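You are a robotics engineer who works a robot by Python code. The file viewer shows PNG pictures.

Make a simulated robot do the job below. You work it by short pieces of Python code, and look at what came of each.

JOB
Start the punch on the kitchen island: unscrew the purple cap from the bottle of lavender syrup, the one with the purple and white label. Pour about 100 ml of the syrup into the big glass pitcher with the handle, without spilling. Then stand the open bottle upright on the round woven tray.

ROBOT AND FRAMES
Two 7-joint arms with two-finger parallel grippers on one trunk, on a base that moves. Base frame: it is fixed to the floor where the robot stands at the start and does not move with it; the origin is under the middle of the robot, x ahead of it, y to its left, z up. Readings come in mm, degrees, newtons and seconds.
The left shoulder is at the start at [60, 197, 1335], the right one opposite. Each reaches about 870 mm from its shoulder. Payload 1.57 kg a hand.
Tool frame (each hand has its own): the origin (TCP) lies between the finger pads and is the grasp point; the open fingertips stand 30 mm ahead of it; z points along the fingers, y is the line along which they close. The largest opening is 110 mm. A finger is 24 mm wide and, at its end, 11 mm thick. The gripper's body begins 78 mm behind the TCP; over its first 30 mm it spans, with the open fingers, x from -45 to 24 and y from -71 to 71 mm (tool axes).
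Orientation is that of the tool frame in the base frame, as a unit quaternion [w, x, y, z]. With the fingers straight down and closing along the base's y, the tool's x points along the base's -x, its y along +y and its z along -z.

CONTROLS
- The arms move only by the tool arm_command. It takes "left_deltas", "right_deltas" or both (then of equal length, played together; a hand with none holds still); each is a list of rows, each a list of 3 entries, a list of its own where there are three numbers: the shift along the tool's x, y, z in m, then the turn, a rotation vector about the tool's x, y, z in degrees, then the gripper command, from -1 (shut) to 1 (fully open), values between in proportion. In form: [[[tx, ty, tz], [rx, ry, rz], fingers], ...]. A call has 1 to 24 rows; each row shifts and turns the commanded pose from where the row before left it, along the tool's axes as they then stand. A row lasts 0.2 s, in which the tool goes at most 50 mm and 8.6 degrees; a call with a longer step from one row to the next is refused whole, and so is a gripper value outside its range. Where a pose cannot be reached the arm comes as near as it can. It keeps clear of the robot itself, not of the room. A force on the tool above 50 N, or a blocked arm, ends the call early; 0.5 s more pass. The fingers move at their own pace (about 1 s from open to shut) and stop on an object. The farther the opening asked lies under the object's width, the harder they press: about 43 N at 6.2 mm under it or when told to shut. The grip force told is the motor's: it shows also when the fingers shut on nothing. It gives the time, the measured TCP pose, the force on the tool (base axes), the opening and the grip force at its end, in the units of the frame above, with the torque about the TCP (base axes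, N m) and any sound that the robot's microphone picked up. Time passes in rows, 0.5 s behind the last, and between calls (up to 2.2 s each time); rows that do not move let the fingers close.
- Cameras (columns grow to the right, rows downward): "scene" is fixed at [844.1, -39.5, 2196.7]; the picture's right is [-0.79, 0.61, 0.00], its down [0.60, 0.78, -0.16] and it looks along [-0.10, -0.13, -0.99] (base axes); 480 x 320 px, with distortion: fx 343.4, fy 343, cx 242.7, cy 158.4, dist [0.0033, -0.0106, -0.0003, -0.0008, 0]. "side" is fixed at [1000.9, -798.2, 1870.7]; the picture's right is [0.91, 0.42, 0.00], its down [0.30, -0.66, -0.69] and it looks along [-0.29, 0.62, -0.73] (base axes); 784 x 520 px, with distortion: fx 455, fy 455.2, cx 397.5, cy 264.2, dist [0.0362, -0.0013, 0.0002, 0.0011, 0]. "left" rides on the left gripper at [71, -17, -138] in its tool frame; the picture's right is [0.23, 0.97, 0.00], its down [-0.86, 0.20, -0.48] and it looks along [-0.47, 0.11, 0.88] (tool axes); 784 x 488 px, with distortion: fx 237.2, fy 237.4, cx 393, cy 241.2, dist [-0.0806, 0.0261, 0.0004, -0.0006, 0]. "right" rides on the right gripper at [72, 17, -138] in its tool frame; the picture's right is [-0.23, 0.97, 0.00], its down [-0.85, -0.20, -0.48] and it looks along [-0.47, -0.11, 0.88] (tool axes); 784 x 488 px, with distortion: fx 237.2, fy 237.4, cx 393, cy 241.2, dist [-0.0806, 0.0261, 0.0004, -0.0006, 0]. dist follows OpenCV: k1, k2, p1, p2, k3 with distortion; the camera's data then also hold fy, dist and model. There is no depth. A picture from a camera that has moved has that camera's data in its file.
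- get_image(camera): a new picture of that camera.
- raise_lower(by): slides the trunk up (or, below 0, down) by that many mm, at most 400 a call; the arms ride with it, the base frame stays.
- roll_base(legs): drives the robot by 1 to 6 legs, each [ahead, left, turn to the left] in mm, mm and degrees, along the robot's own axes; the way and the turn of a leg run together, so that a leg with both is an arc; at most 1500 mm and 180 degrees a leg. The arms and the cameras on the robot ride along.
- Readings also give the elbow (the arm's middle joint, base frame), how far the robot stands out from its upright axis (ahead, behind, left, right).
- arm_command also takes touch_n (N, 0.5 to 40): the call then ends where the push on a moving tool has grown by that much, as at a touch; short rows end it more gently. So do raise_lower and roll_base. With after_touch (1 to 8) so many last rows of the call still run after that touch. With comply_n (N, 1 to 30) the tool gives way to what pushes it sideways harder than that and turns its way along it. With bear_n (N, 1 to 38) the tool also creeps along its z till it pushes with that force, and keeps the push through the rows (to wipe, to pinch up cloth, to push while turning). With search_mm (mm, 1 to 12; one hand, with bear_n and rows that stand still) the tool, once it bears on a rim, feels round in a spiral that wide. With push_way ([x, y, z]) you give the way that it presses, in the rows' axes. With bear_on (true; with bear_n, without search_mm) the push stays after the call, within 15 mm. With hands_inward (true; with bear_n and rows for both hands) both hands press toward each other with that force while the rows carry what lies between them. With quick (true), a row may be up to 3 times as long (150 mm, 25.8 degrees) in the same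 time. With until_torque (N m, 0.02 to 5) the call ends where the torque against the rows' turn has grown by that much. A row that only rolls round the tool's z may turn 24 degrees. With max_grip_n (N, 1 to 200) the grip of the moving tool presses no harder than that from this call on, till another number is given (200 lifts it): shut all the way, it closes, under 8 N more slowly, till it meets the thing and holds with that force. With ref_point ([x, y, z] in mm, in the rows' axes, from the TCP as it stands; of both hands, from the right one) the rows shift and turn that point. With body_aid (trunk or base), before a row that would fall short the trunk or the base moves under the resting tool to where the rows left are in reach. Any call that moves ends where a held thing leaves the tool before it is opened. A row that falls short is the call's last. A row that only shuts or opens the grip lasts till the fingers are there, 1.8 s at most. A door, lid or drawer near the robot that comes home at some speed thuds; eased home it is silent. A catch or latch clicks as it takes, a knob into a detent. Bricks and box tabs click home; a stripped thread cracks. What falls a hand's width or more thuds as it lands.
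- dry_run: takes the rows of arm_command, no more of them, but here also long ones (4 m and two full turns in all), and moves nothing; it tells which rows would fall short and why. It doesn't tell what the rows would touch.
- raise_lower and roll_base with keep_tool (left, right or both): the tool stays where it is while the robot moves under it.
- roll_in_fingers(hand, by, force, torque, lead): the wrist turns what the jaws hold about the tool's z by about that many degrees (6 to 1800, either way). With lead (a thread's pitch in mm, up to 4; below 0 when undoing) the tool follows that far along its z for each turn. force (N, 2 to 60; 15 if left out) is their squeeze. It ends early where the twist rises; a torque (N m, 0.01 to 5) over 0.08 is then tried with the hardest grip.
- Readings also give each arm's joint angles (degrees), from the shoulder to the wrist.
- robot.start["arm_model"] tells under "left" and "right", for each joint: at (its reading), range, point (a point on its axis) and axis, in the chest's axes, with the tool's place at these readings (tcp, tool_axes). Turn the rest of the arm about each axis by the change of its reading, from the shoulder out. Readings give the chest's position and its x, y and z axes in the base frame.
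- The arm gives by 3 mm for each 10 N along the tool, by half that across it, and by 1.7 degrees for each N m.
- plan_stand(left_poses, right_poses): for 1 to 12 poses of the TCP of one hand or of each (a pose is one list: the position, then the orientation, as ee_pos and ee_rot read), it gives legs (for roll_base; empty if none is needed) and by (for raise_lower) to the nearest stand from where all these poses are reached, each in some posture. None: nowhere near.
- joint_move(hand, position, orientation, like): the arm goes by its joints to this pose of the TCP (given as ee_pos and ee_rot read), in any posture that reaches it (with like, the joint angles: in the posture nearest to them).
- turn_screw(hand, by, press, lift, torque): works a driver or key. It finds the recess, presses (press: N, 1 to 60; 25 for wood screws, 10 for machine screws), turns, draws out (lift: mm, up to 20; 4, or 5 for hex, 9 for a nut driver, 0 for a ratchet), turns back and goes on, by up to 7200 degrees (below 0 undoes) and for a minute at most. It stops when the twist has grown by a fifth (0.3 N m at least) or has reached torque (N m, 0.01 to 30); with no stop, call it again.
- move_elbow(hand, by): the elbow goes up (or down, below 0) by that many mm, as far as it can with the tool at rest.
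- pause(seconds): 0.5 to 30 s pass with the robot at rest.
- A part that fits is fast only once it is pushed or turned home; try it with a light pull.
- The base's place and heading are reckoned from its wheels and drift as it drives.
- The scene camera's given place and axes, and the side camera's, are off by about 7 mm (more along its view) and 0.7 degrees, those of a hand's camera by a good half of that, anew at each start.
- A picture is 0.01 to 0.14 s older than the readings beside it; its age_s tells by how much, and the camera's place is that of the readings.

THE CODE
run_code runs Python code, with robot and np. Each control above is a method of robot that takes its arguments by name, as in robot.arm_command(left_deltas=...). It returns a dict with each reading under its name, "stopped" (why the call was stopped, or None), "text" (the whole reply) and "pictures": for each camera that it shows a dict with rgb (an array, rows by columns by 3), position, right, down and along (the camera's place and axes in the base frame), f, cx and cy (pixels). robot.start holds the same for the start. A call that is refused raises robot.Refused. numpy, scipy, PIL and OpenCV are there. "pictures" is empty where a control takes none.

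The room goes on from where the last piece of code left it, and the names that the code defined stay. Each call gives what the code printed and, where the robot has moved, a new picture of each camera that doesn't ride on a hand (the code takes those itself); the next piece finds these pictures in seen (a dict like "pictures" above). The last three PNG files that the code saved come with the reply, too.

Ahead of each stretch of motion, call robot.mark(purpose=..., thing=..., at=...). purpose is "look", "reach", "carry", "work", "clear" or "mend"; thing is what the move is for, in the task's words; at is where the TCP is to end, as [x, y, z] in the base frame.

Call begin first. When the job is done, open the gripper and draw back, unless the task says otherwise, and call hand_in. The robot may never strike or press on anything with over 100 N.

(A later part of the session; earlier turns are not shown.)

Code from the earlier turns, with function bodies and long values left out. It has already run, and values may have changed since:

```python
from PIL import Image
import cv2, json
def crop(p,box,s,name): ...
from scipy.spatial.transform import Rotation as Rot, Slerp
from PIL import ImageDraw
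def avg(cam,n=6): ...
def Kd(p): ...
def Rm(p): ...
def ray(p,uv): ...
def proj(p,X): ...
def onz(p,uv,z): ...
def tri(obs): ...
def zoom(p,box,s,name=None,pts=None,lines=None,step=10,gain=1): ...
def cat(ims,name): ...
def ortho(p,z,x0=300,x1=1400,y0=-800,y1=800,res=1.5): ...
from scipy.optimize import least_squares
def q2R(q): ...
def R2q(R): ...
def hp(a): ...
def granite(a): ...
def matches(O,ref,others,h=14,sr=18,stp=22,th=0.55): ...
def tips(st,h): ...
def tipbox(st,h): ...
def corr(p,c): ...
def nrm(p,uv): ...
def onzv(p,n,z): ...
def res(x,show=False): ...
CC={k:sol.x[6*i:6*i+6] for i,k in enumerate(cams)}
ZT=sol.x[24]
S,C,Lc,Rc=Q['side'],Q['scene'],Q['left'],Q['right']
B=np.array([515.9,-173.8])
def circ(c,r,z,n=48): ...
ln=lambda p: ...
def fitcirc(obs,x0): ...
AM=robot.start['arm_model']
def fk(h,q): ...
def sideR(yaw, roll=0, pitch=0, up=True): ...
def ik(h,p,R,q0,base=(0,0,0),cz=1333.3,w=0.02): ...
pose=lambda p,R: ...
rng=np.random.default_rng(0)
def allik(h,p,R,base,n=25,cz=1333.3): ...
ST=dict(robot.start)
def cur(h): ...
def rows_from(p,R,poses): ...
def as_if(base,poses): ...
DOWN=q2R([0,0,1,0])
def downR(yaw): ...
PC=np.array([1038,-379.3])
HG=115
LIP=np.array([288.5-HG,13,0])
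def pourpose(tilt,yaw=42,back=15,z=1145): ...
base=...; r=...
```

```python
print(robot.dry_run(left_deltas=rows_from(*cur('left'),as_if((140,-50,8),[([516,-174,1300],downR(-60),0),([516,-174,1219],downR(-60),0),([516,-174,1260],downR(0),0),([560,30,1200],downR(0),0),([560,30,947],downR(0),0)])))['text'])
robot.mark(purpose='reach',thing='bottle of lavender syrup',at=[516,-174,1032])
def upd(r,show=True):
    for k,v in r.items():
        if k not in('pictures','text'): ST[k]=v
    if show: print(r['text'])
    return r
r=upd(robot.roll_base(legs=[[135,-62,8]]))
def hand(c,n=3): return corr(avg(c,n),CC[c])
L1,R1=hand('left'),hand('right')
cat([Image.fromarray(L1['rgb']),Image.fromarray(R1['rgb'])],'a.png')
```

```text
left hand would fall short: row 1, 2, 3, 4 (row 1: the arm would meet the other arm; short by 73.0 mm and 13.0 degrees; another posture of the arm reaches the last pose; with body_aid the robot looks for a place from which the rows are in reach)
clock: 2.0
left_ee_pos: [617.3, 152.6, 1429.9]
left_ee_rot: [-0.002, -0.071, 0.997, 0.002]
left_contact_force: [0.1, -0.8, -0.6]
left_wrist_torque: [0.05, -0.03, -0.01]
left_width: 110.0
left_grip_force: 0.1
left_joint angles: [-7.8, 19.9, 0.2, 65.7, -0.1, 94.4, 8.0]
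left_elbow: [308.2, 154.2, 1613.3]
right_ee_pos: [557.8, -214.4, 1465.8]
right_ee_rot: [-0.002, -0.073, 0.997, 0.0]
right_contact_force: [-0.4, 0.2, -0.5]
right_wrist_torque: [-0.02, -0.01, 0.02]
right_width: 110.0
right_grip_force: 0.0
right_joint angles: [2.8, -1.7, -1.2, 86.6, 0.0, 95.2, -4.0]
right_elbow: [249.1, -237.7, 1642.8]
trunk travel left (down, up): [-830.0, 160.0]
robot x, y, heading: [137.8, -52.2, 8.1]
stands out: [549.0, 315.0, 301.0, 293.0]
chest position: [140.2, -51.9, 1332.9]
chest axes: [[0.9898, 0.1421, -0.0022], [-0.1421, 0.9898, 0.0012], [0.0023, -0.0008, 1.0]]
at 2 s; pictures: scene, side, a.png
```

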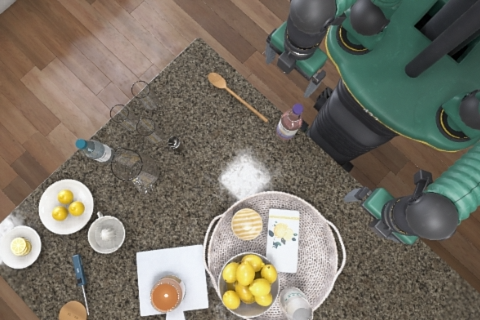

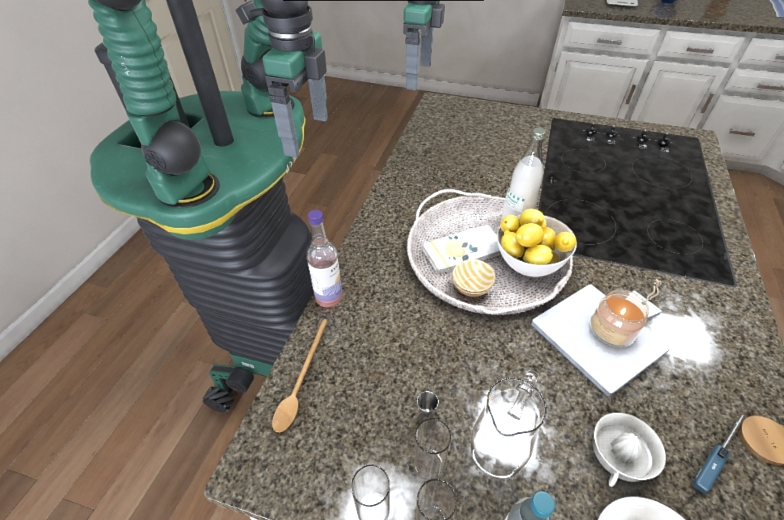

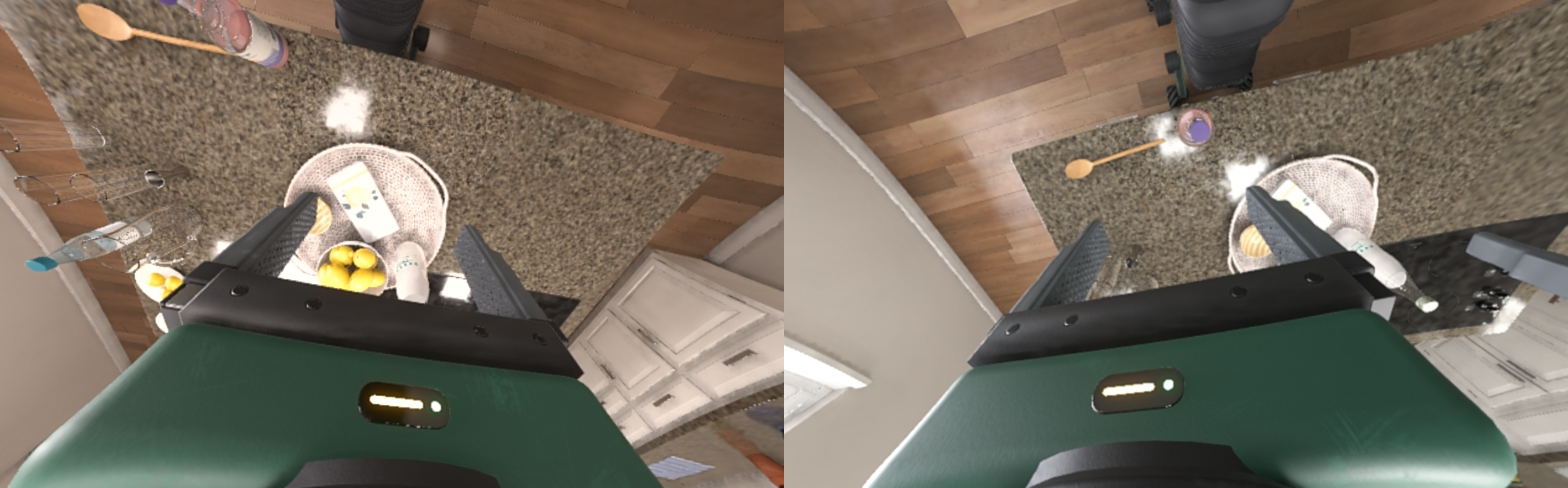

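```python
def reg(p,show=True,res=2):
    O={'side':ortho(S,ZT,x0=400,x1=1400,y0=-750,y1=750,res=res),'h':ortho(p,ZT,x0=400,x1=1400,y0=-750,y1=750,res=res)}
    m=matches(O,'side',['h']); X=onzv(S,nrm(S,[a['side'] for a in m]),ZT); uv=np.array([a['h'] for a in m])
    s=least_squares(lambda c:(proj(corr(p,c),X)-uv).ravel(),np.zeros(6),loss='cauchy',f_scale=.3)
    q=corr(p,s.x); Rw=Rm(q).T@Rm(p)  # reported -> map
    f=lambda Xm: Rw.T@(np.array(Xm,float)-q['position'])+p['position']
    if show: print(len(m),np.median(abs(s.fun)).round(2),'cam shift',(q['position']-p['position']).round(1),'rot',np.degrees(Rot.from_matrix(Rw).as_rotvec()).round(2))
    return q,f
for p in (L1,R1):
    q,f=reg(p); print([f(X).round(1) for X in ([*B,1207.4],[*B,1032],[*PC,1123],[749,243,925])])
L1m,R1m=reg(L1,False)[0],reg(R1,False)[0]
cat([zoom(R1,(380,95,445,160),8,lines=ln(R1)),zoom(L1m,(40,160,230,300),5,lines=[proj(L1m,circ(PC,49,1123))])],'a.png')
cat([zoom(L1m,(270,130,470,310),5,step=20,lines=[proj(L1m,circ([749,243],35.5,925))])],'b.png')
```

```text
122 0.05 cam shift [ 4.3 -0.7 -0.1] rot [0.05 0.16 0.15]
[array([ 511.8, -173.3, 1207.6]), array([ 512.3, -173.4, 1032.2]), array([1033.6, -380.2, 1124.8]), array([746.8, 242.7, 925.5])]
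154 0.04 cam shift [ 3.6 -1.8 -1.1] rot [-0.04 -0.08  0.01]
[array([ 511.7, -171.8, 1208.5]), array([ 511.4, -171.7, 1033.1]), array([1033.6, -377.3, 1123.2]), array([744.4, 245.2, 926. ])]
at 2 s; pictures: a.png, b.png
```

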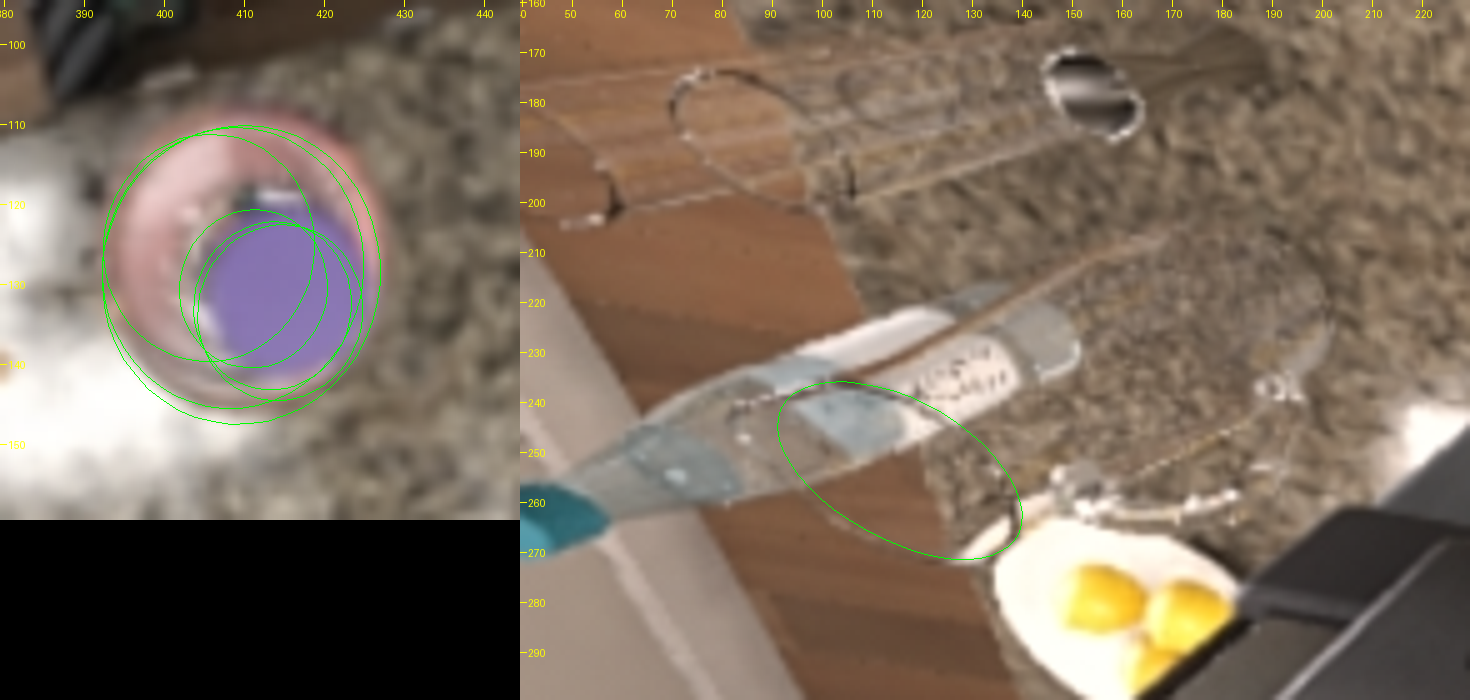

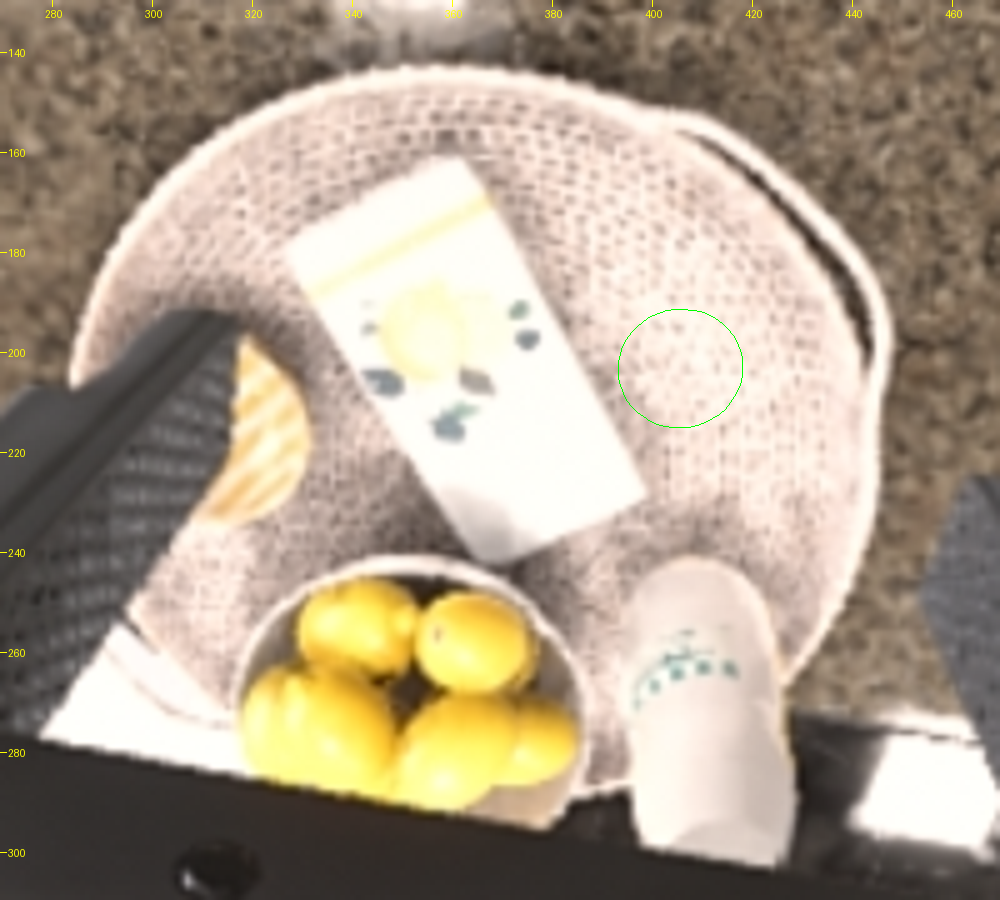

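```python
from scipy.interpolate import CubicSpline, PchipInterpolator
from scipy.spatial.transform import RotationSpline
OFF=np.array([-4.1,1.3,0.5]); Bn=B+OFF[:2]; PCn=PC+OFF[:2]; ZN=ZT+OFF[2]
def ease(n,a=.2,b=None):
    b=a if b is None else b
    t=(np.arange(n*20)+.5)/(n*20); v=np.minimum(1,np.minimum(t/max(a,1e-6),(1-t)/max(b,1e-6))); s=np.cumsum(v); return s[19::20]/s[-1]
def path(ps,Rs,g0,g1,n,knots=None,a=.2,b=None,rk=None):
    ps=np.array(ps,float)
    if knots is None:
        d=np.r_[0,np.cumsum(np.linalg.norm(np.diff(ps,axis=0),axis=1)+1e-6)]; knots=d/d[-1]
    s=np.clip(ease(n,a,b),0,1); X=PchipInterpolator(knots,ps)(s)
    RR=Slerp(rk if rk is not None else (knots if len(Rs)==len(ps) else np.linspace(0,1,len(Rs))),Rot.concatenate(Rs))(s)
    return [(X[i],RR[i],g0+(g1-g0)*min(1,s[i]*1.5)) for i in range(n)]
def stat(rows): print('n',len(rows),'max step',round(max(np.linalg.norm(r[0]) for r in rows)*1000,1),'max turn',round(max(np.linalg.norm(r[1]) for r in rows),1))
def handpts(w=110):
    P=[]
    for z in np.linspace(-78,30,6):
        for s in(-1,1):
            for x in(-12,12):
                for t in (0,14): P.append([x,s*(w/2+t),z])
    for z in(-78,-108,-150):
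        for x in(-60 if z<-80 else -45,0,24):
            for y in np.linspace(-71,71,5): P.append([x,y,z])
    for z in (-170,-243,-290):
        for t in np.arange(0,6.28,.785): P.append([55*np.cos(t),55*np.sin(t),z])
    P+= [[95,y,z] for y in(-40,40) for z in(-120,-160)]
    return np.array(P,float)
def clear(poses,c,r,top,w=110):
    o=[]
    for p,R,g in poses:
        X=p+R.apply(handpts(w)); dr=np.hypot(X[:,0]-c[0],X[:,1]-c[1])-r; dz=X[:,2]-top
        o.append(np.where((dr<0)&(dz<0),np.maximum(dr,dz),np.hypot(np.maximum(dr,0),np.maximum(dz,0))).min())
    return np.round(o)
GY=45; RG=sideR(GY); G=np.r_[Bn,ZN+HG]; pre=G-RG.apply([0,0,100])
p,R=cur('right')
pr=path([p,[565,-340,1340],[520,-385,1170],[455,-325,1060],pre],[R,RG],1,1,24,a=.15,b=.2)
rr=rows_from(p,R,pr); stat(rr); print(clear(pr,Bn,36,1208)); print([round((a+b.apply(handpts()))[:,2].min()) for a,b,_ in pr])
q=np.array(ST['right_joint angles']); base=tuple(ST['robot x, y, heading'])
for a,b,_ in pr[1::2]:
    q,e,el=ik('right',a,b,q,base); print(q,e,el,(a+b.apply([0,0,-243])).round())
p,R=cur('left'); RL=downR(-55)
pl=[(p,R,1)]*8+path([p,[560,-30,1380],[*Bn,1290]],[R,RL],1,0,16,a=.3)
rl=rows_from(p,R,pl); stat(rl)
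print(robot.dry_run(left_deltas=rl,right_deltas=rr)['text'])
```

```text
n 24 max step 33.0 max turn 7.8
[226. 221. 212. 200. 188. 177. 168. 159. 150. 143. 139. 138. 142. 147.
 146. 134. 121. 107.  93.  77.  65.  57.  54.  53.]
[1432, 1422, 1405, 1380, 1354, 1328, 1301, 1274, 1246, 1217, 1188, 1160, 1134, 1110, 1088, 1064, 1034, 1010, 993, 982, 976, 973, 972, 972]
[ 5. -0. -4. 87.  3. 95. -6.] 0.0 [ 255. -239. 1645.] [ 566. -242. 1698.]
[ 12.   4. -10.  89.  11.  94. -10.] 0.0 [ 276. -249. 1642.] [ 583. -320. 1661.]
[ 20.  11. -15.  91.  20.  95. -14.] 0.0 [ 311. -267. 1633.] [ 591. -408. 1604.]
[ 28.  20. -18.  93.  29.  95. -16.] 0.0 [ 347. -295. 1616.] [ 588. -478. 1535.]
[ 35.  29. -19.  96.  36.  95. -18.] 0.0 [ 377. -329. 1591.] [ 568. -535. 1452.]
[ 42.  39. -19.  99.  43.  95. -20.] 0.0 [ 399. -372. 1556.] [ 529. -579. 1360.]
[ 49.  49. -19. 102.  49.  96. -21.] 0.0 [ 411. -415. 1512.] [ 480. -601. 1271.]
[ 54.  59. -18. 106.  54.  95. -24.] 0.0 [ 411. -452. 1463.] [ 418. -591. 1185.]
[ 60.  70. -17. 112.  60.  93. -27.] 0.0 [ 403. -483. 1408.] [ 352. -551. 1110.]
[ 64.  79. -14. 118.  66.  92. -30.] 0.0 [ 391. -502. 1358.] [ 303. -491. 1060.]
[ 66.  86. -11. 123.  71.  91. -33.] 0.0 [ 381. -508. 1321.] [ 277. -435. 1038.]
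[ 67.  89. -10. 124.  73.  91. -34.] 0.0 [ 378. -509. 1307.] [ 269. -415. 1032.]
n 24 max step 33.4 max turn 5.6
every row is in reach
at 2 s; pictures: scene, side
```

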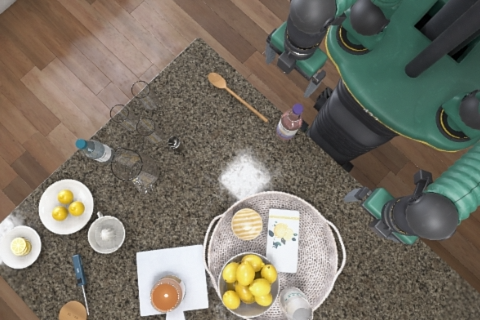

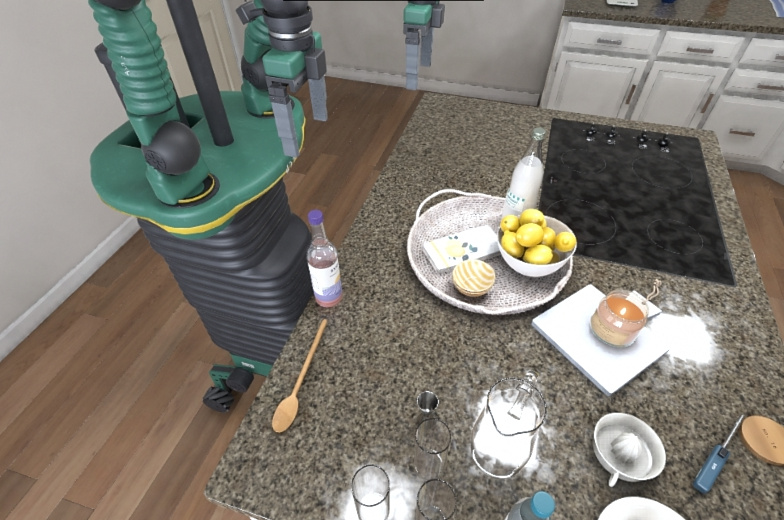

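```python
robot.mark(purpose='reach',thing='bottle of lavender syrup',at=G.round().tolist())
r=upd(robot.arm_command(left_deltas=rl,right_deltas=rr))
L2,R2=hand('left'),hand('right')
prof=[(35.5,0),(35.5,151),(16,272),(16,291)]
ln=lambda p:[proj(p,circ(Bn,r,ZN+h)) for r,h in prof]
zoom(R2,(200,0,600,330),3,'a.png',lines=ln(R2)[:2],step=20); zoom(L2,(300,130,480,310),5,'b.png',lines=ln(L2))
```

```text
clock: 8.1
left_ee_pos: [508.5, -170.5, 1292.0]
left_ee_rot: [0.0, 0.463, 0.886, 0.0]
left_contact_force: [-0.6, 0.3, -0.1]
left_wrist_torque: [0.0, 0.04, 0.01]
left_width: 54.9
left_grip_force: 0.1
left_joint angles: [-36.4, 25.8, 21.3, 84.1, -9.6, 71.8, -4.6]
left_elbow: [309.0, 62.8, 1597.6]
right_ee_pos: [439.0, -240.2, 1033.9]
right_ee_rot: [-0.271, 0.652, 0.271, 0.654]
right_contact_force: [0.0, -0.2, 0.1]
right_wrist_torque: [0.0, -0.01, 0.0]
right_width: 110.0
right_grip_force: 0.0
right_joint angles: [65.6, 88.6, -10.9, 125.1, 73.3, 91.9, -35.4]
right_elbow: [383.1, -500.8, 1303.0]
left joints allow a turn about the tool's z of: [200.0, -20.0]
right joints allow a turn about the tool's z of: [210.0, -180.0]
trunk travel left (down, up): [-830.0, 160.0]
robot x, y, heading: [137.7, -51.9, 8.1]
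stands out: [411.0, 315.0, 301.0, 563.0]
chest position: [140.0, -52.2, 1332.3]
chest axes: [[0.9898, 0.1421, -0.0011], [-0.1421, 0.9898, 0.0023], [0.0015, -0.0021, 1.0]]
at 8 s; pictures: scene, side, a.png, b.png
```

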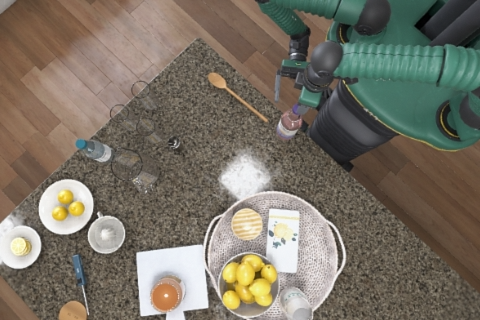

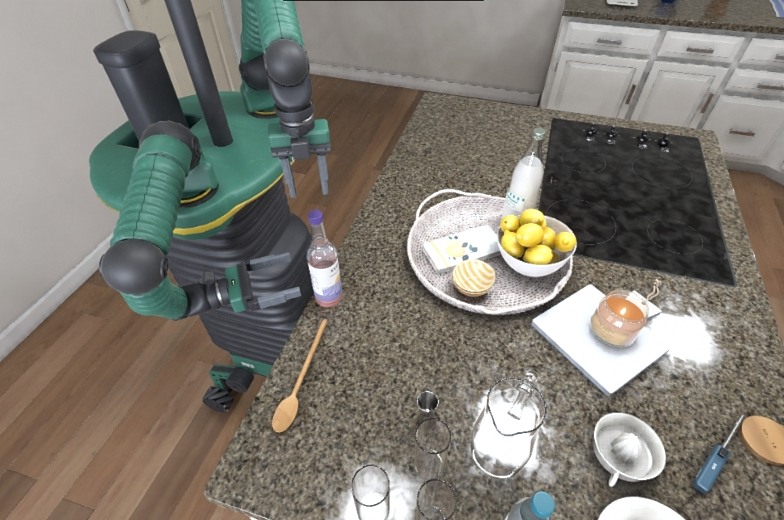

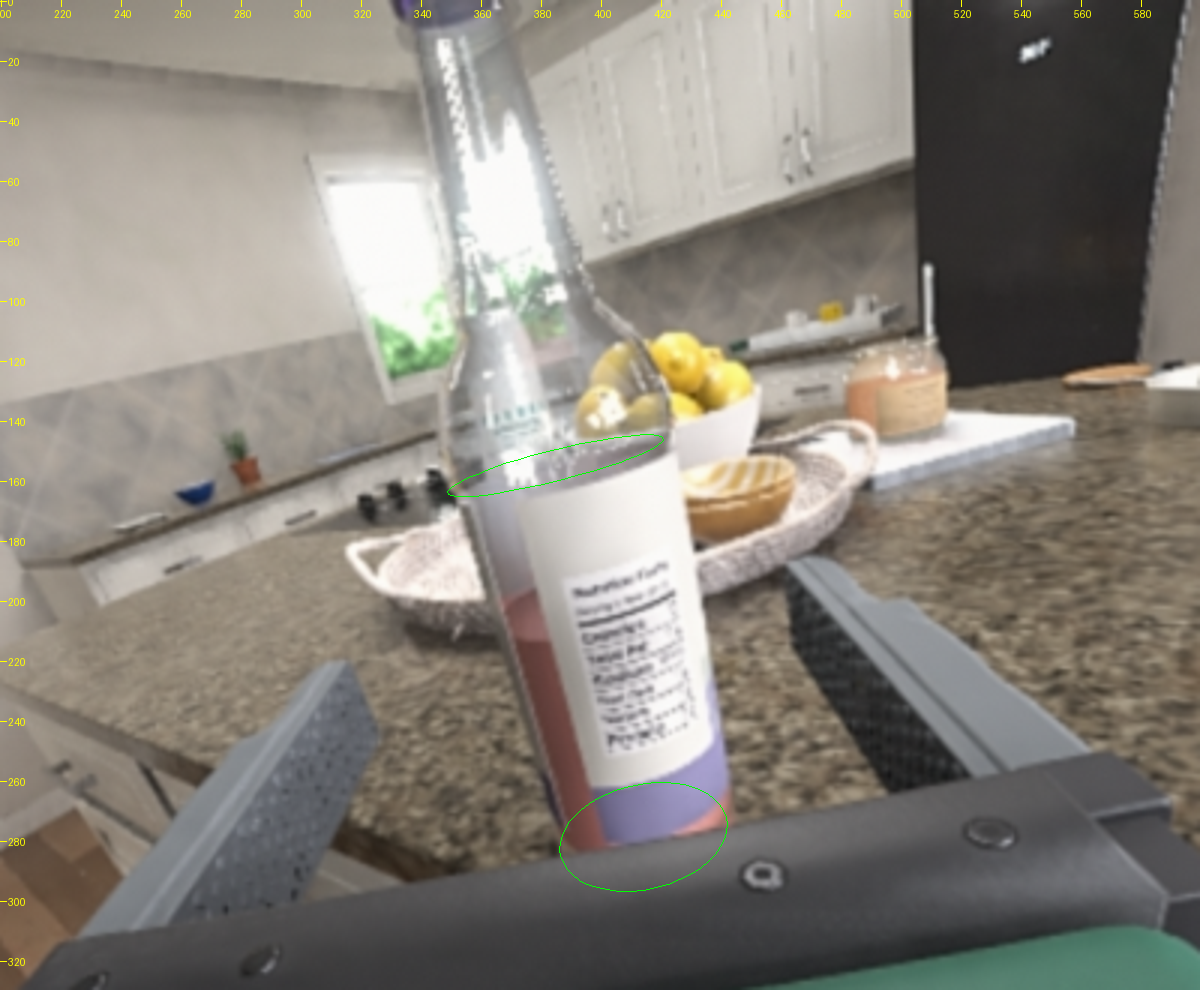

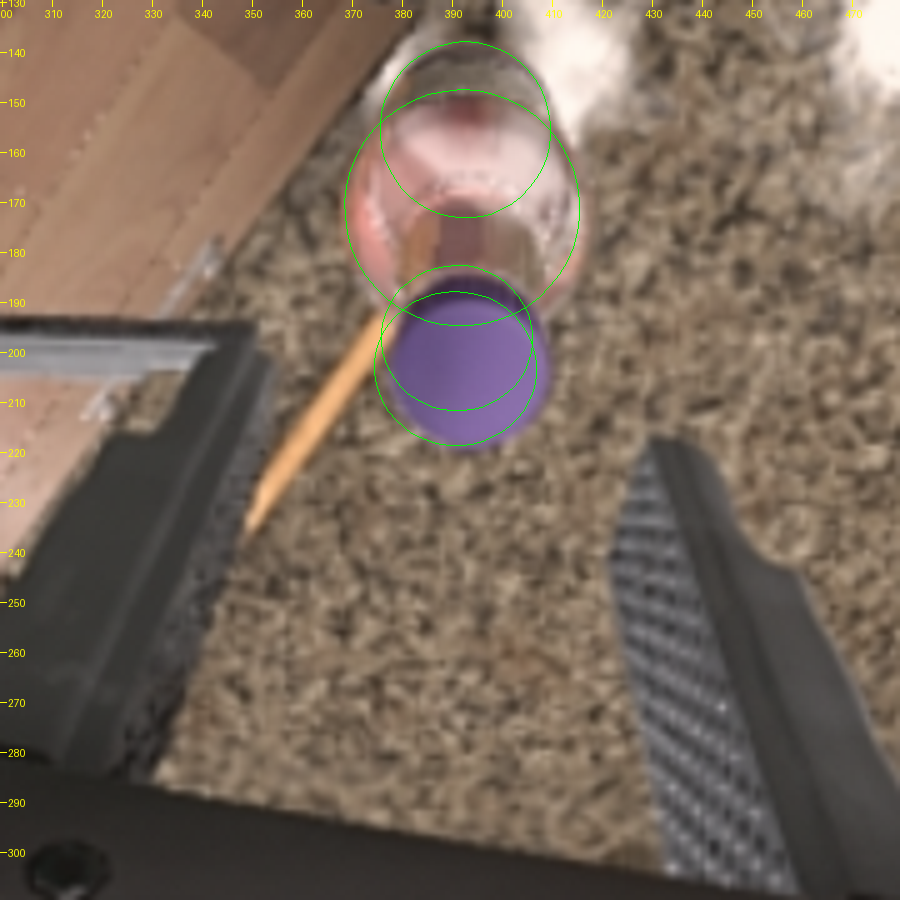

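```python
# upright view of the bottle from the right hand camera: resample on the vertical plane through the axis
def planeview(p,o,ex,ez,xr=(-50,50),zr=(-5,300),s=4,grid=True):
    xs=np.arange(xr[0],xr[1],1/s);zs=np.arange(zr[1],zr[0],-1/s);X,Z=np.meshgrid(xs,zs)
    pts=o+X.reshape(-1,1)*ex+Z.reshape(-1,1)*ez
    c=(pts-p['position'])@Rm(p).T; x=c[:,0]/c[:,2];y=c[:,1]/c[:,2];r2=x*x+y*y;k1,k2,p1,p2,_=p['dist']
    g=1+k1*r2+k2*r2*r2; u=(x*g+2*p1*x*y+p2*(r2+2*x*x))*p['f']+p['cx']; v=(y*g+p1*(r2+2*y*y)+2*p2*x*y)*p['fy']+p['cy']
    im=Image.fromarray(cv2.remap(p['rgb'],u.reshape(X.shape).astype(np.float32),v.reshape(X.shape).astype(np.float32),cv2.INTER_CUBIC)); d=ImageDraw.Draw(im)
    if grid:
      for z in range(-(-zr[0]//10)*10,zr[1],10): d.line([(0,(zr[1]-z)*s),(8,(zr[1]-z)*s)],fill='yellow'); d.text((10,(zr[1]-z)*s-5),str(z),fill='yellow')
      for x in range(-(-xr[0]//10)*10,xr[1],10):
        d.text(((x-xr[0])*s-6,2),str(x),fill='yellow')
        for z in range(-(-zr[0]//10)*10,zr[1],10): d.ellipse([(x-xr[0])*s-.6,(zr[1]-z)*s-.6,(x-xr[0])*s+.6,(zr[1]-z)*s+.6],fill='red')
    return im
R2=hand('right',10)
v=Bn-R2['position'][:2]; v/=np.linalg.norm(v); ex=np.array([v[1],-v[0],0]); ez=np.array([0,0,1.])
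cat([planeview(R2,np.r_[Bn,ZN],ex,ez,zr=(140,290),s=7),planeview(R2,np.r_[Bn,ZN],ex,ez,zr=(-10,140),s=7)],'a.png')
print(R2['position'],np.linalg.norm(Bn-R2['position'][:2]))
q,f=reg(L2); print(f([*B,1207.4]),f([*B,ZT]), onz(L2,(393,204.6),1208))
for sgn in(-1,1):
    print(robot.dry_run(left_deltas=[[[0,0,.07],[0,0,0],0]]+[[[0,0,0],[0,0,sgn*20],0]]*10)['text'])
```

```text
[ 354.50648025 -354.24345163 1100.10367169] 240.35792802578766
60 0.07 cam shift [ 1.7 -3.1 -0.3] rot [ 0.06 -0.17 -0.02]
[ 513.60590152 -170.90690948 1207.60190462] [ 512.76704787 -171.2361737   916.83247955] [ 514.11852984 -171.44707036 1208.        ]
left hand would fall short: row 10, 11 (row 10: the arm would meet the robot's body; short by 0.0 mm and 11.0 degrees; another posture of the arm reaches the last pose; with body_aid the robot looks for a place from which the rows are in reach)
every row is in reach
at 8 s; pictures: scene, side, a.png
```

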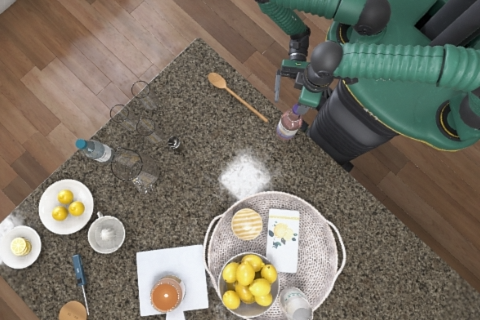

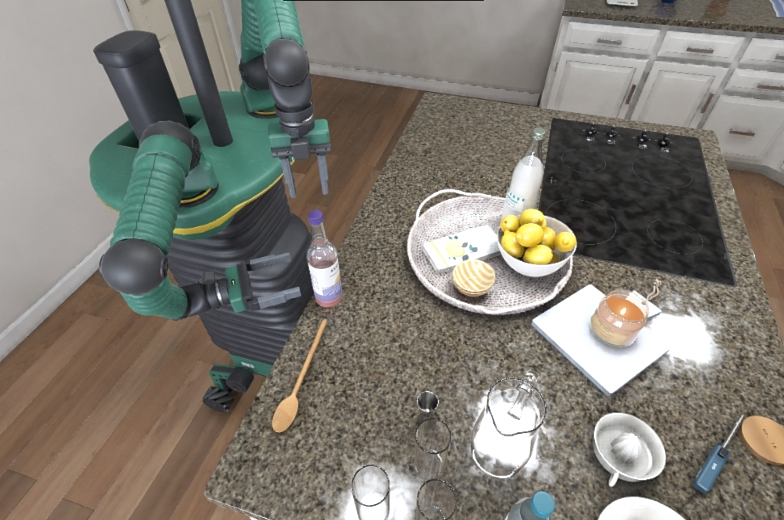

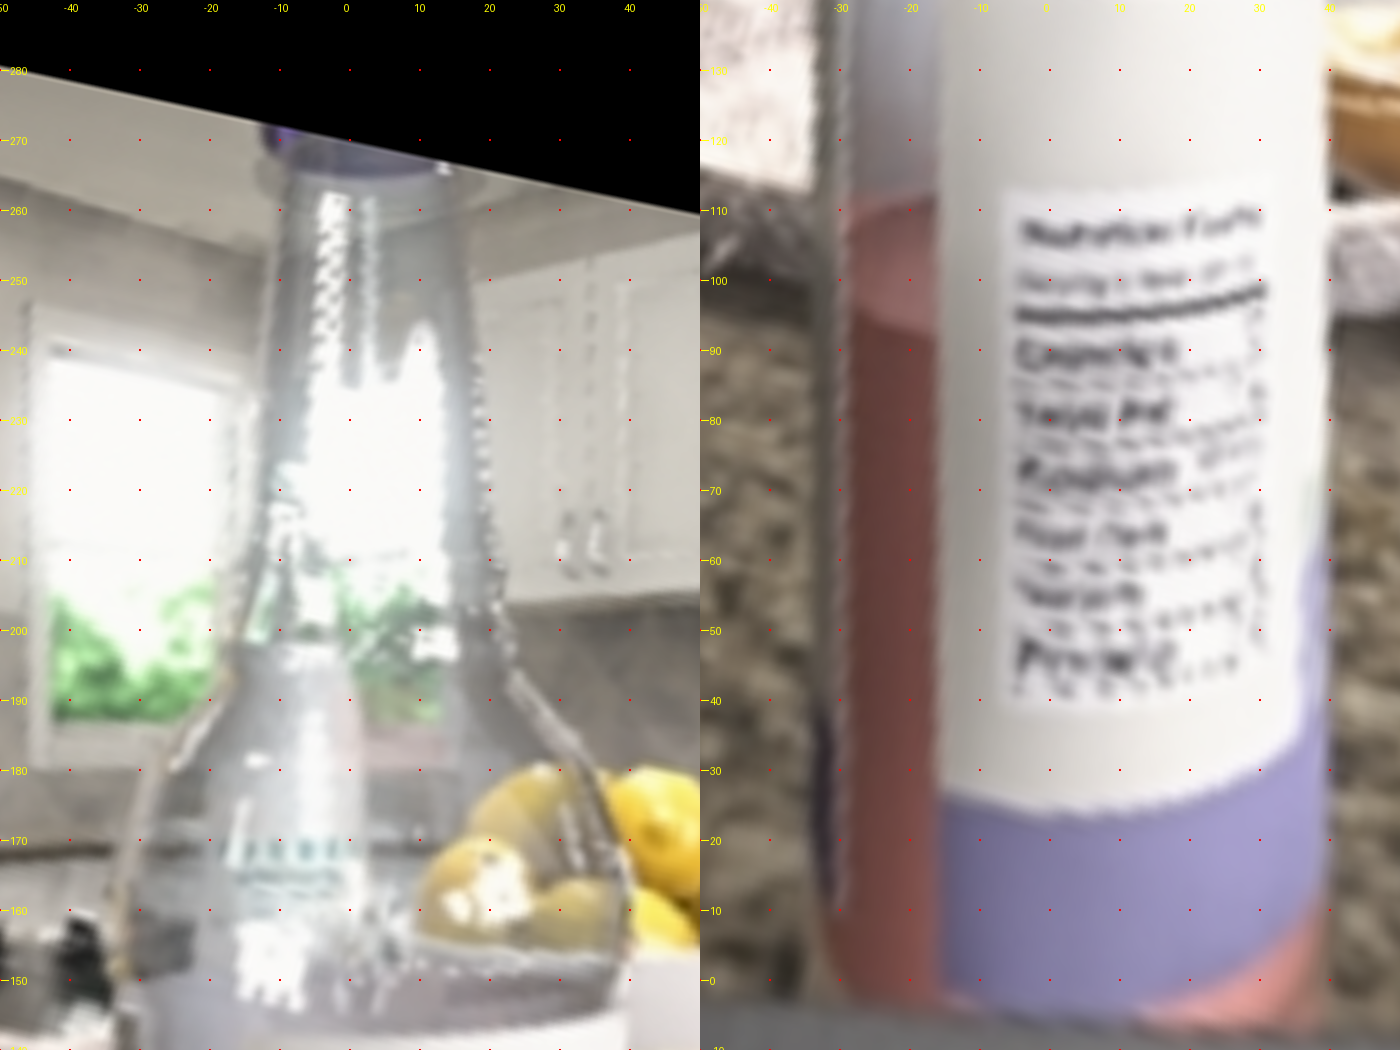

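```python
G=np.array([515.2,-172.8,ZN+HG]); p,R=cur('right')
robot.mark(purpose='reach',thing='bottle of lavender syrup',at=G.round().tolist())
pr=path([p,G],[R,RG],1,1,6,a=.3,b=.4); pr[-1]=(pr[-1][0],pr[-1][1],.6); pr+=[(G,RG,-1)]
r=upd(robot.arm_command(right_deltas=rows_from(p,R,pr)))
L3,R3=hand('left'),hand('right',10)
Bn=np.array([514,-171.5])
Image.fromarray(R3['rgb']).resize((1568,976),Image.BICUBIC).save('a.png'); zoom(L3,(300,110,480,290),6,'b.png',lines=ln(L3))
```

```text
clock: 10.7
left_ee_pos: [508.6, -170.2, 1291.5]
left_ee_rot: [0.0, 0.463, 0.886, 0.0]
left_contact_force: [0.8, -0.5, -0.6]
left_wrist_torque: [-0.03, 0.0, -0.01]
left_width: 54.9
left_grip_force: 0.0
left_joint angles: [-36.4, 25.9, 21.3, 84.1, -9.6, 71.7, -4.5]
left_elbow: [306.2, 61.2, 1600.9]
right_ee_pos: [516.8, -172.9, 1030.8]
right_ee_rot: [-0.269, 0.654, 0.269, 0.654]
right_contact_force: [-1.2, 0.7, 1.4]
right_wrist_torque: [-0.04, -0.01, -0.04]
right_width: 73.0
right_grip_force: 42.9
right_joint angles: [58.8, 89.3, 4.5, 127.1, 88.5, 83.2, -36.2]
right_elbow: [424.7, -475.4, 1302.4]
right joints allow a turn about the tool's z of: [200.0, -140.0]
trunk travel left (down, up): [-830.0, 160.0]
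robot x, y, heading: [137.7, -51.9, 8.1]
stands out: [411.0, 315.0, 301.0, 544.0]
chest position: [138.1, -51.6, 1332.9]
chest axes: [[0.9898, 0.1421, -0.0012], [-0.1421, 0.9898, 0.0018], [0.0015, -0.0016, 1.0]]
at 11 s; pictures: scene, side, a.png, b.png
```

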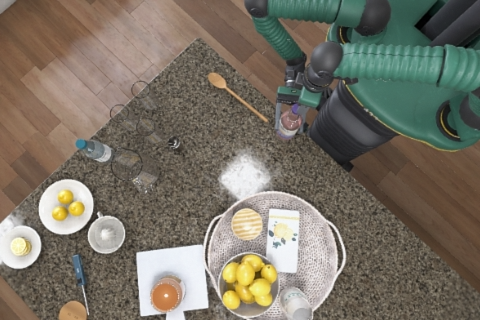

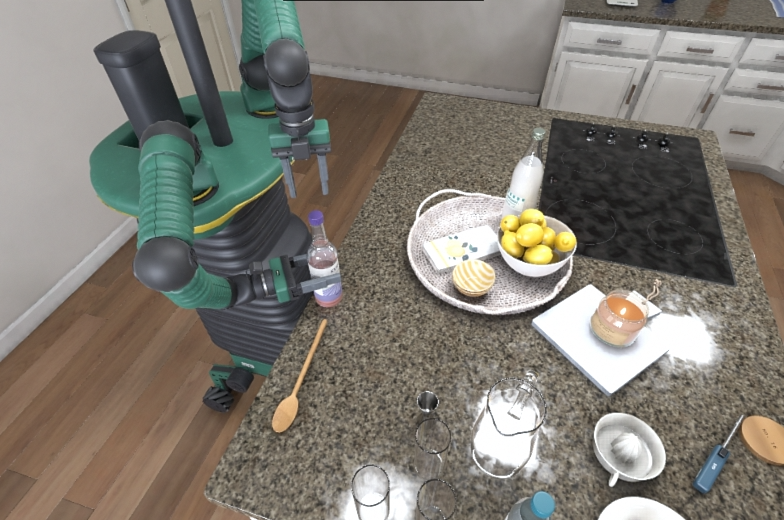

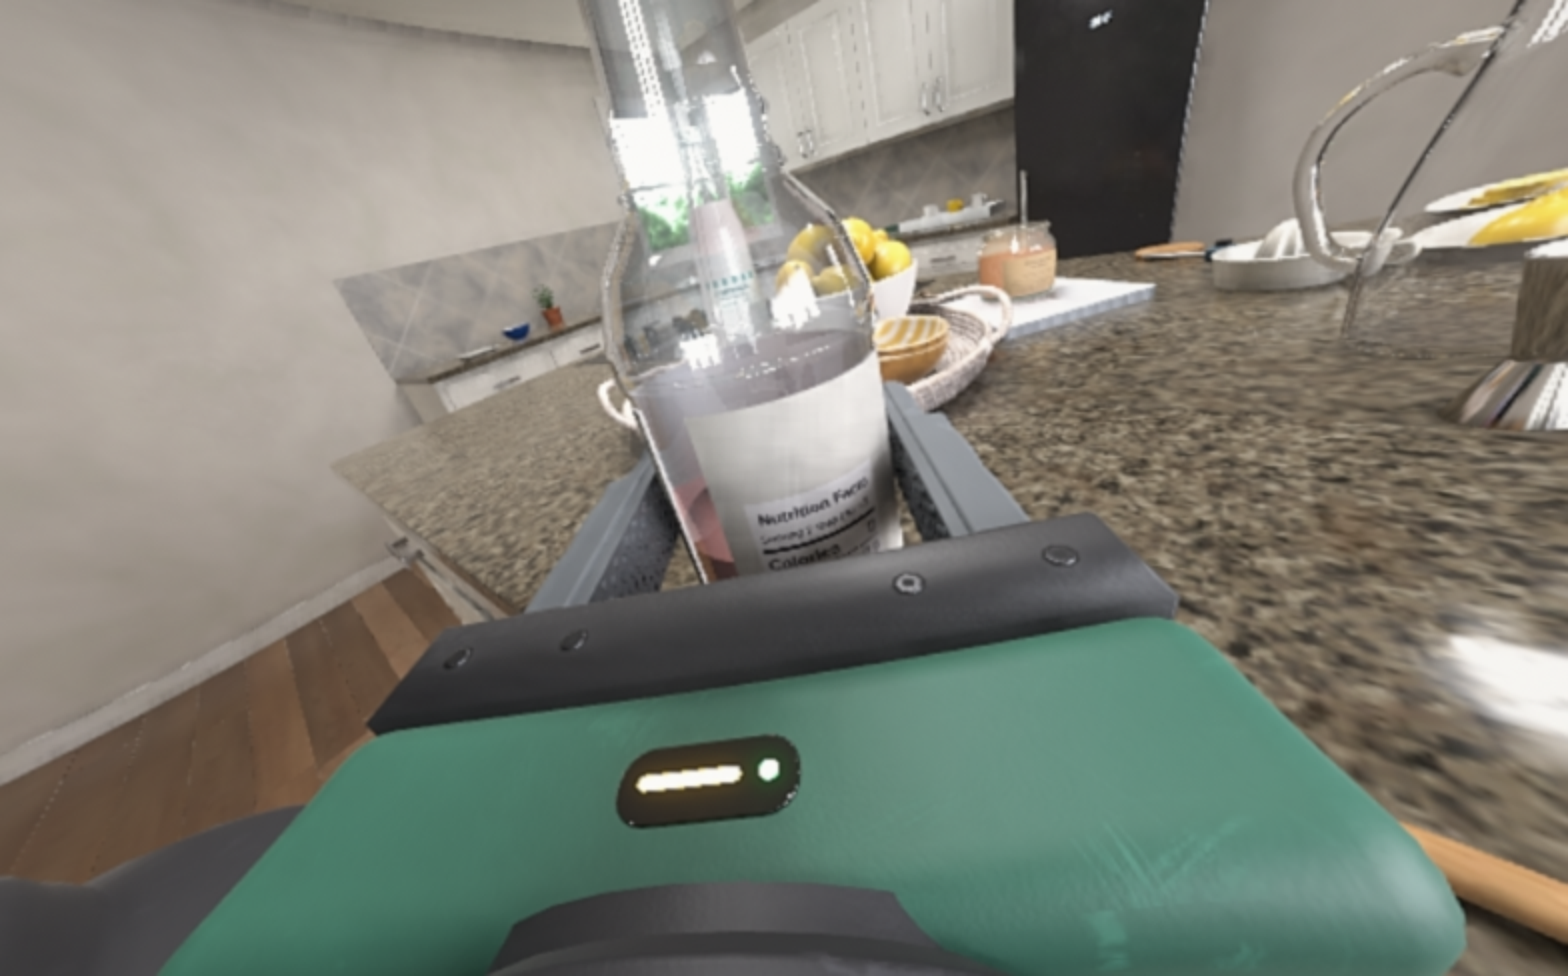

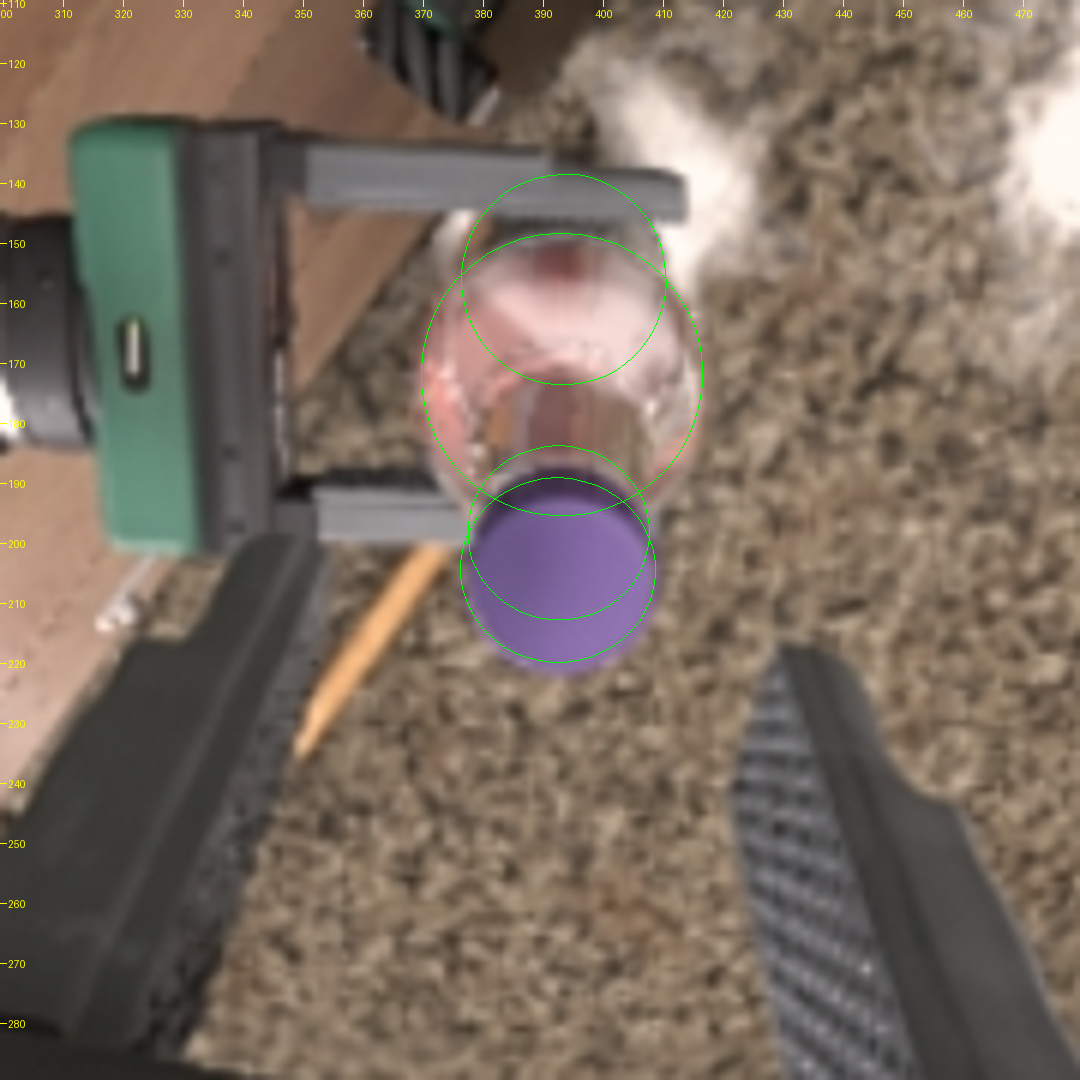

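```python
STG=dict(ST); pG,RGm=cur('right')
cp=onz(L3,(392.7,207),1207.6); print(cp)
T=np.r_[cp[:2],1220]; p,R=cur('left')
robot.mark(purpose='reach',thing='purple cap',at=T.round().tolist())
r=upd(robot.arm_command(left_deltas=rows_from(p,R,path([p,T],[R,RL],0,-.2,5,a=.3,b=.4))))
L4=hand('left'); Bn=cp[:2]
zoom(L4,(310,150,470,310),6,'b.png',lines=ln(L4)[2:]+[proj(L4,b) for b in tipbox(ST,'left')])
zoom(corr(avg('side'),CC['side']),(280,170,360,250),10,'a.png')
```

```text
[ 515.85010703 -172.9259846  1207.6       ]
clock: 12.8
left_ee_pos: [516.8, -173.2, 1221.4]
left_ee_rot: [0.0, 0.462, 0.887, 0.001]
left_contact_force: [0.2, -0.6, 0.1]
left_wrist_torque: [0.0, 0.01, -0.02]
left_width: 43.9
left_grip_force: 0.1
left_joint angles: [-26.2, 34.8, 36.0, 88.9, -22.1, 63.5, 4.1]
left_elbow: [353.1, 72.7, 1573.9]
right_ee_pos: [516.7, -172.9, 1030.8]
right_ee_rot: [-0.269, 0.654, 0.27, 0.653]
right_contact_force: [-1.6, 0.5, 1.8]
right_wrist_torque: [-0.02, -0.09, 0.01]
right_width: 73.0
right_grip_force: 42.3
right_joint angles: [58.8, 89.5, 4.5, 126.8, 88.4, 83.2, -36.2]
right_elbow: [424.7, -475.4, 1302.4]
left joints allow a turn about the tool's z of: [200.0, 0.0]
trunk travel left (down, up): [-830.0, 160.0]
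robot x, y, heading: [137.7, -51.9, 8.1]
stands out: [419.0, 315.0, 301.0, 544.0]
chest position: [139.2, -51.8, 1332.8]
chest axes: [[0.9898, 0.1421, -0.0013], [-0.1421, 0.9898, 0.0016], [0.0015, -0.0014, 1.0]]
at 13 s; pictures: scene, side, b.png, a.png
```

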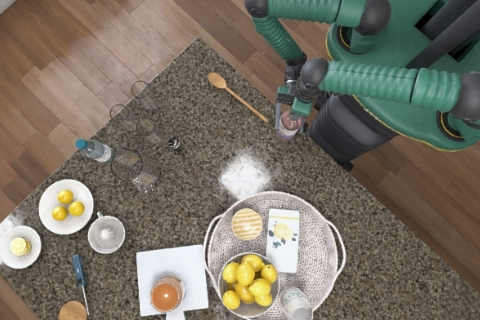

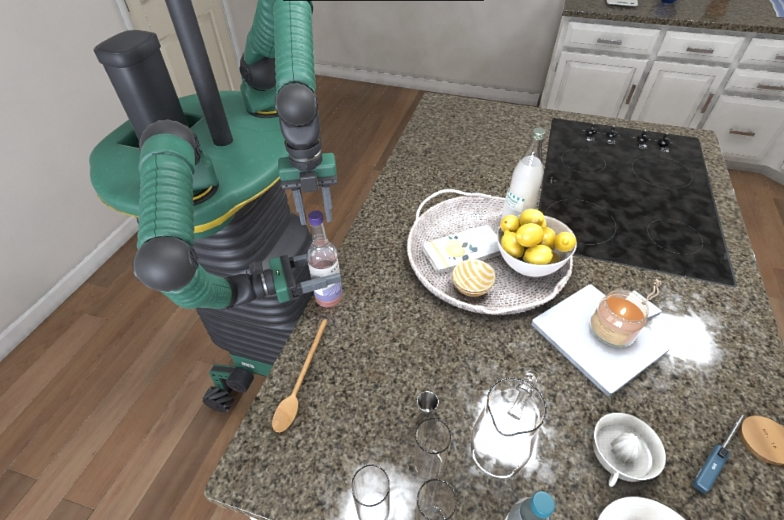

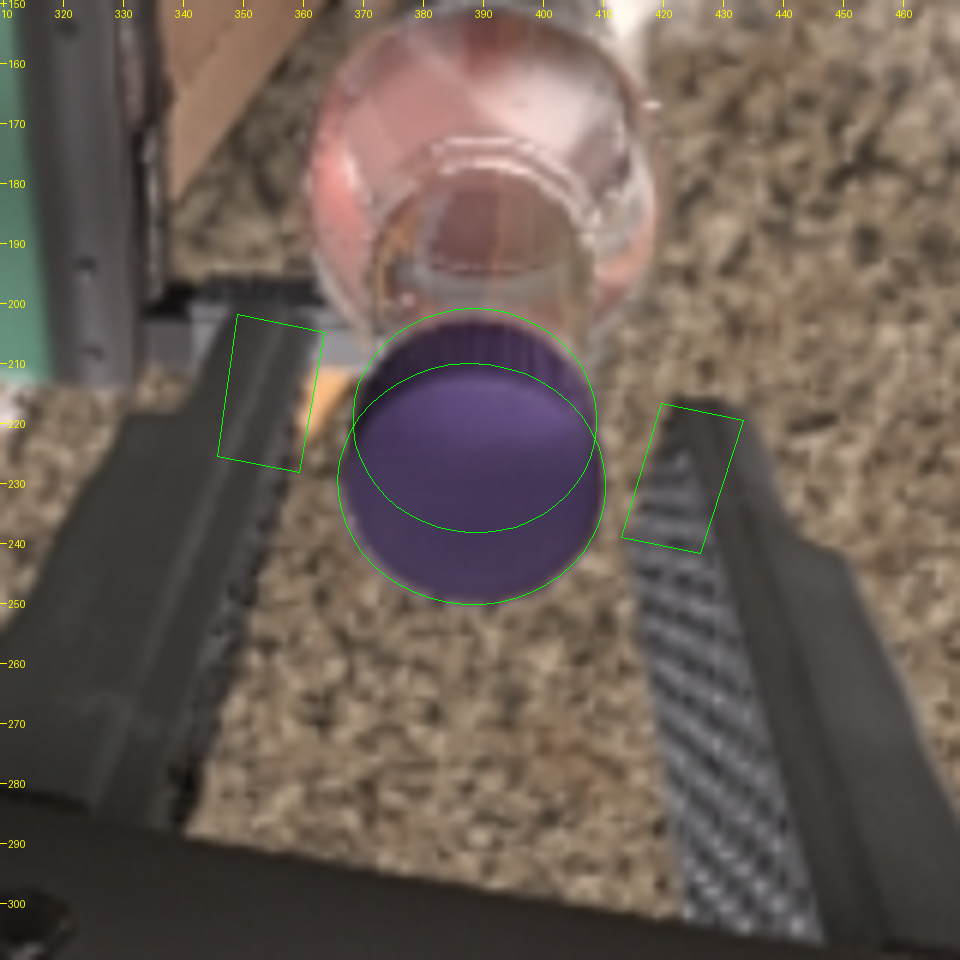

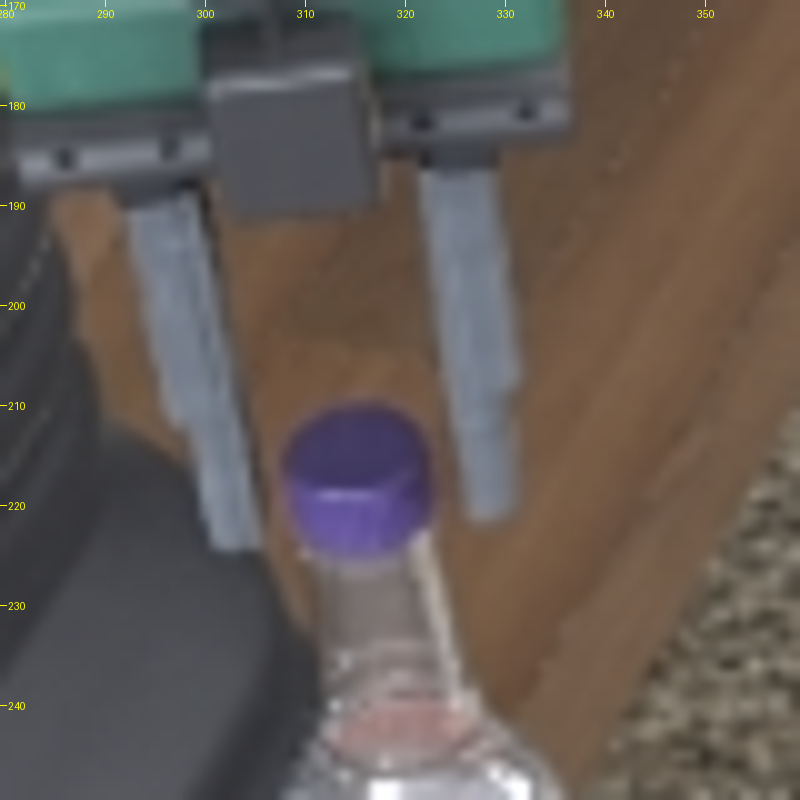

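```python
for stp,n in[(-20,10),(-5,24),(-2,10),(20,10)]:
    print(stp,robot.dry_run(left_deltas=[[[0,0,0],[0,0,stp],-.2]]*n)['text'])
print(robot.dry_run(left_deltas=[[[0,0,0],[0,0,-20],1]]*8)['text'])
```

```text
-20 left hand would fall short: row 9, 10 (row 9: the arm would meet the robot's body; short by 0.0 mm and 12.0 degrees; another posture of the arm reaches the last pose; with body_aid the robot looks for a place from which the rows are in reach)
-5 every row is in reach
-2 every row is in reach
20 every row is in reach
every row is in reach
at 13 s; pictures: scene, side
```

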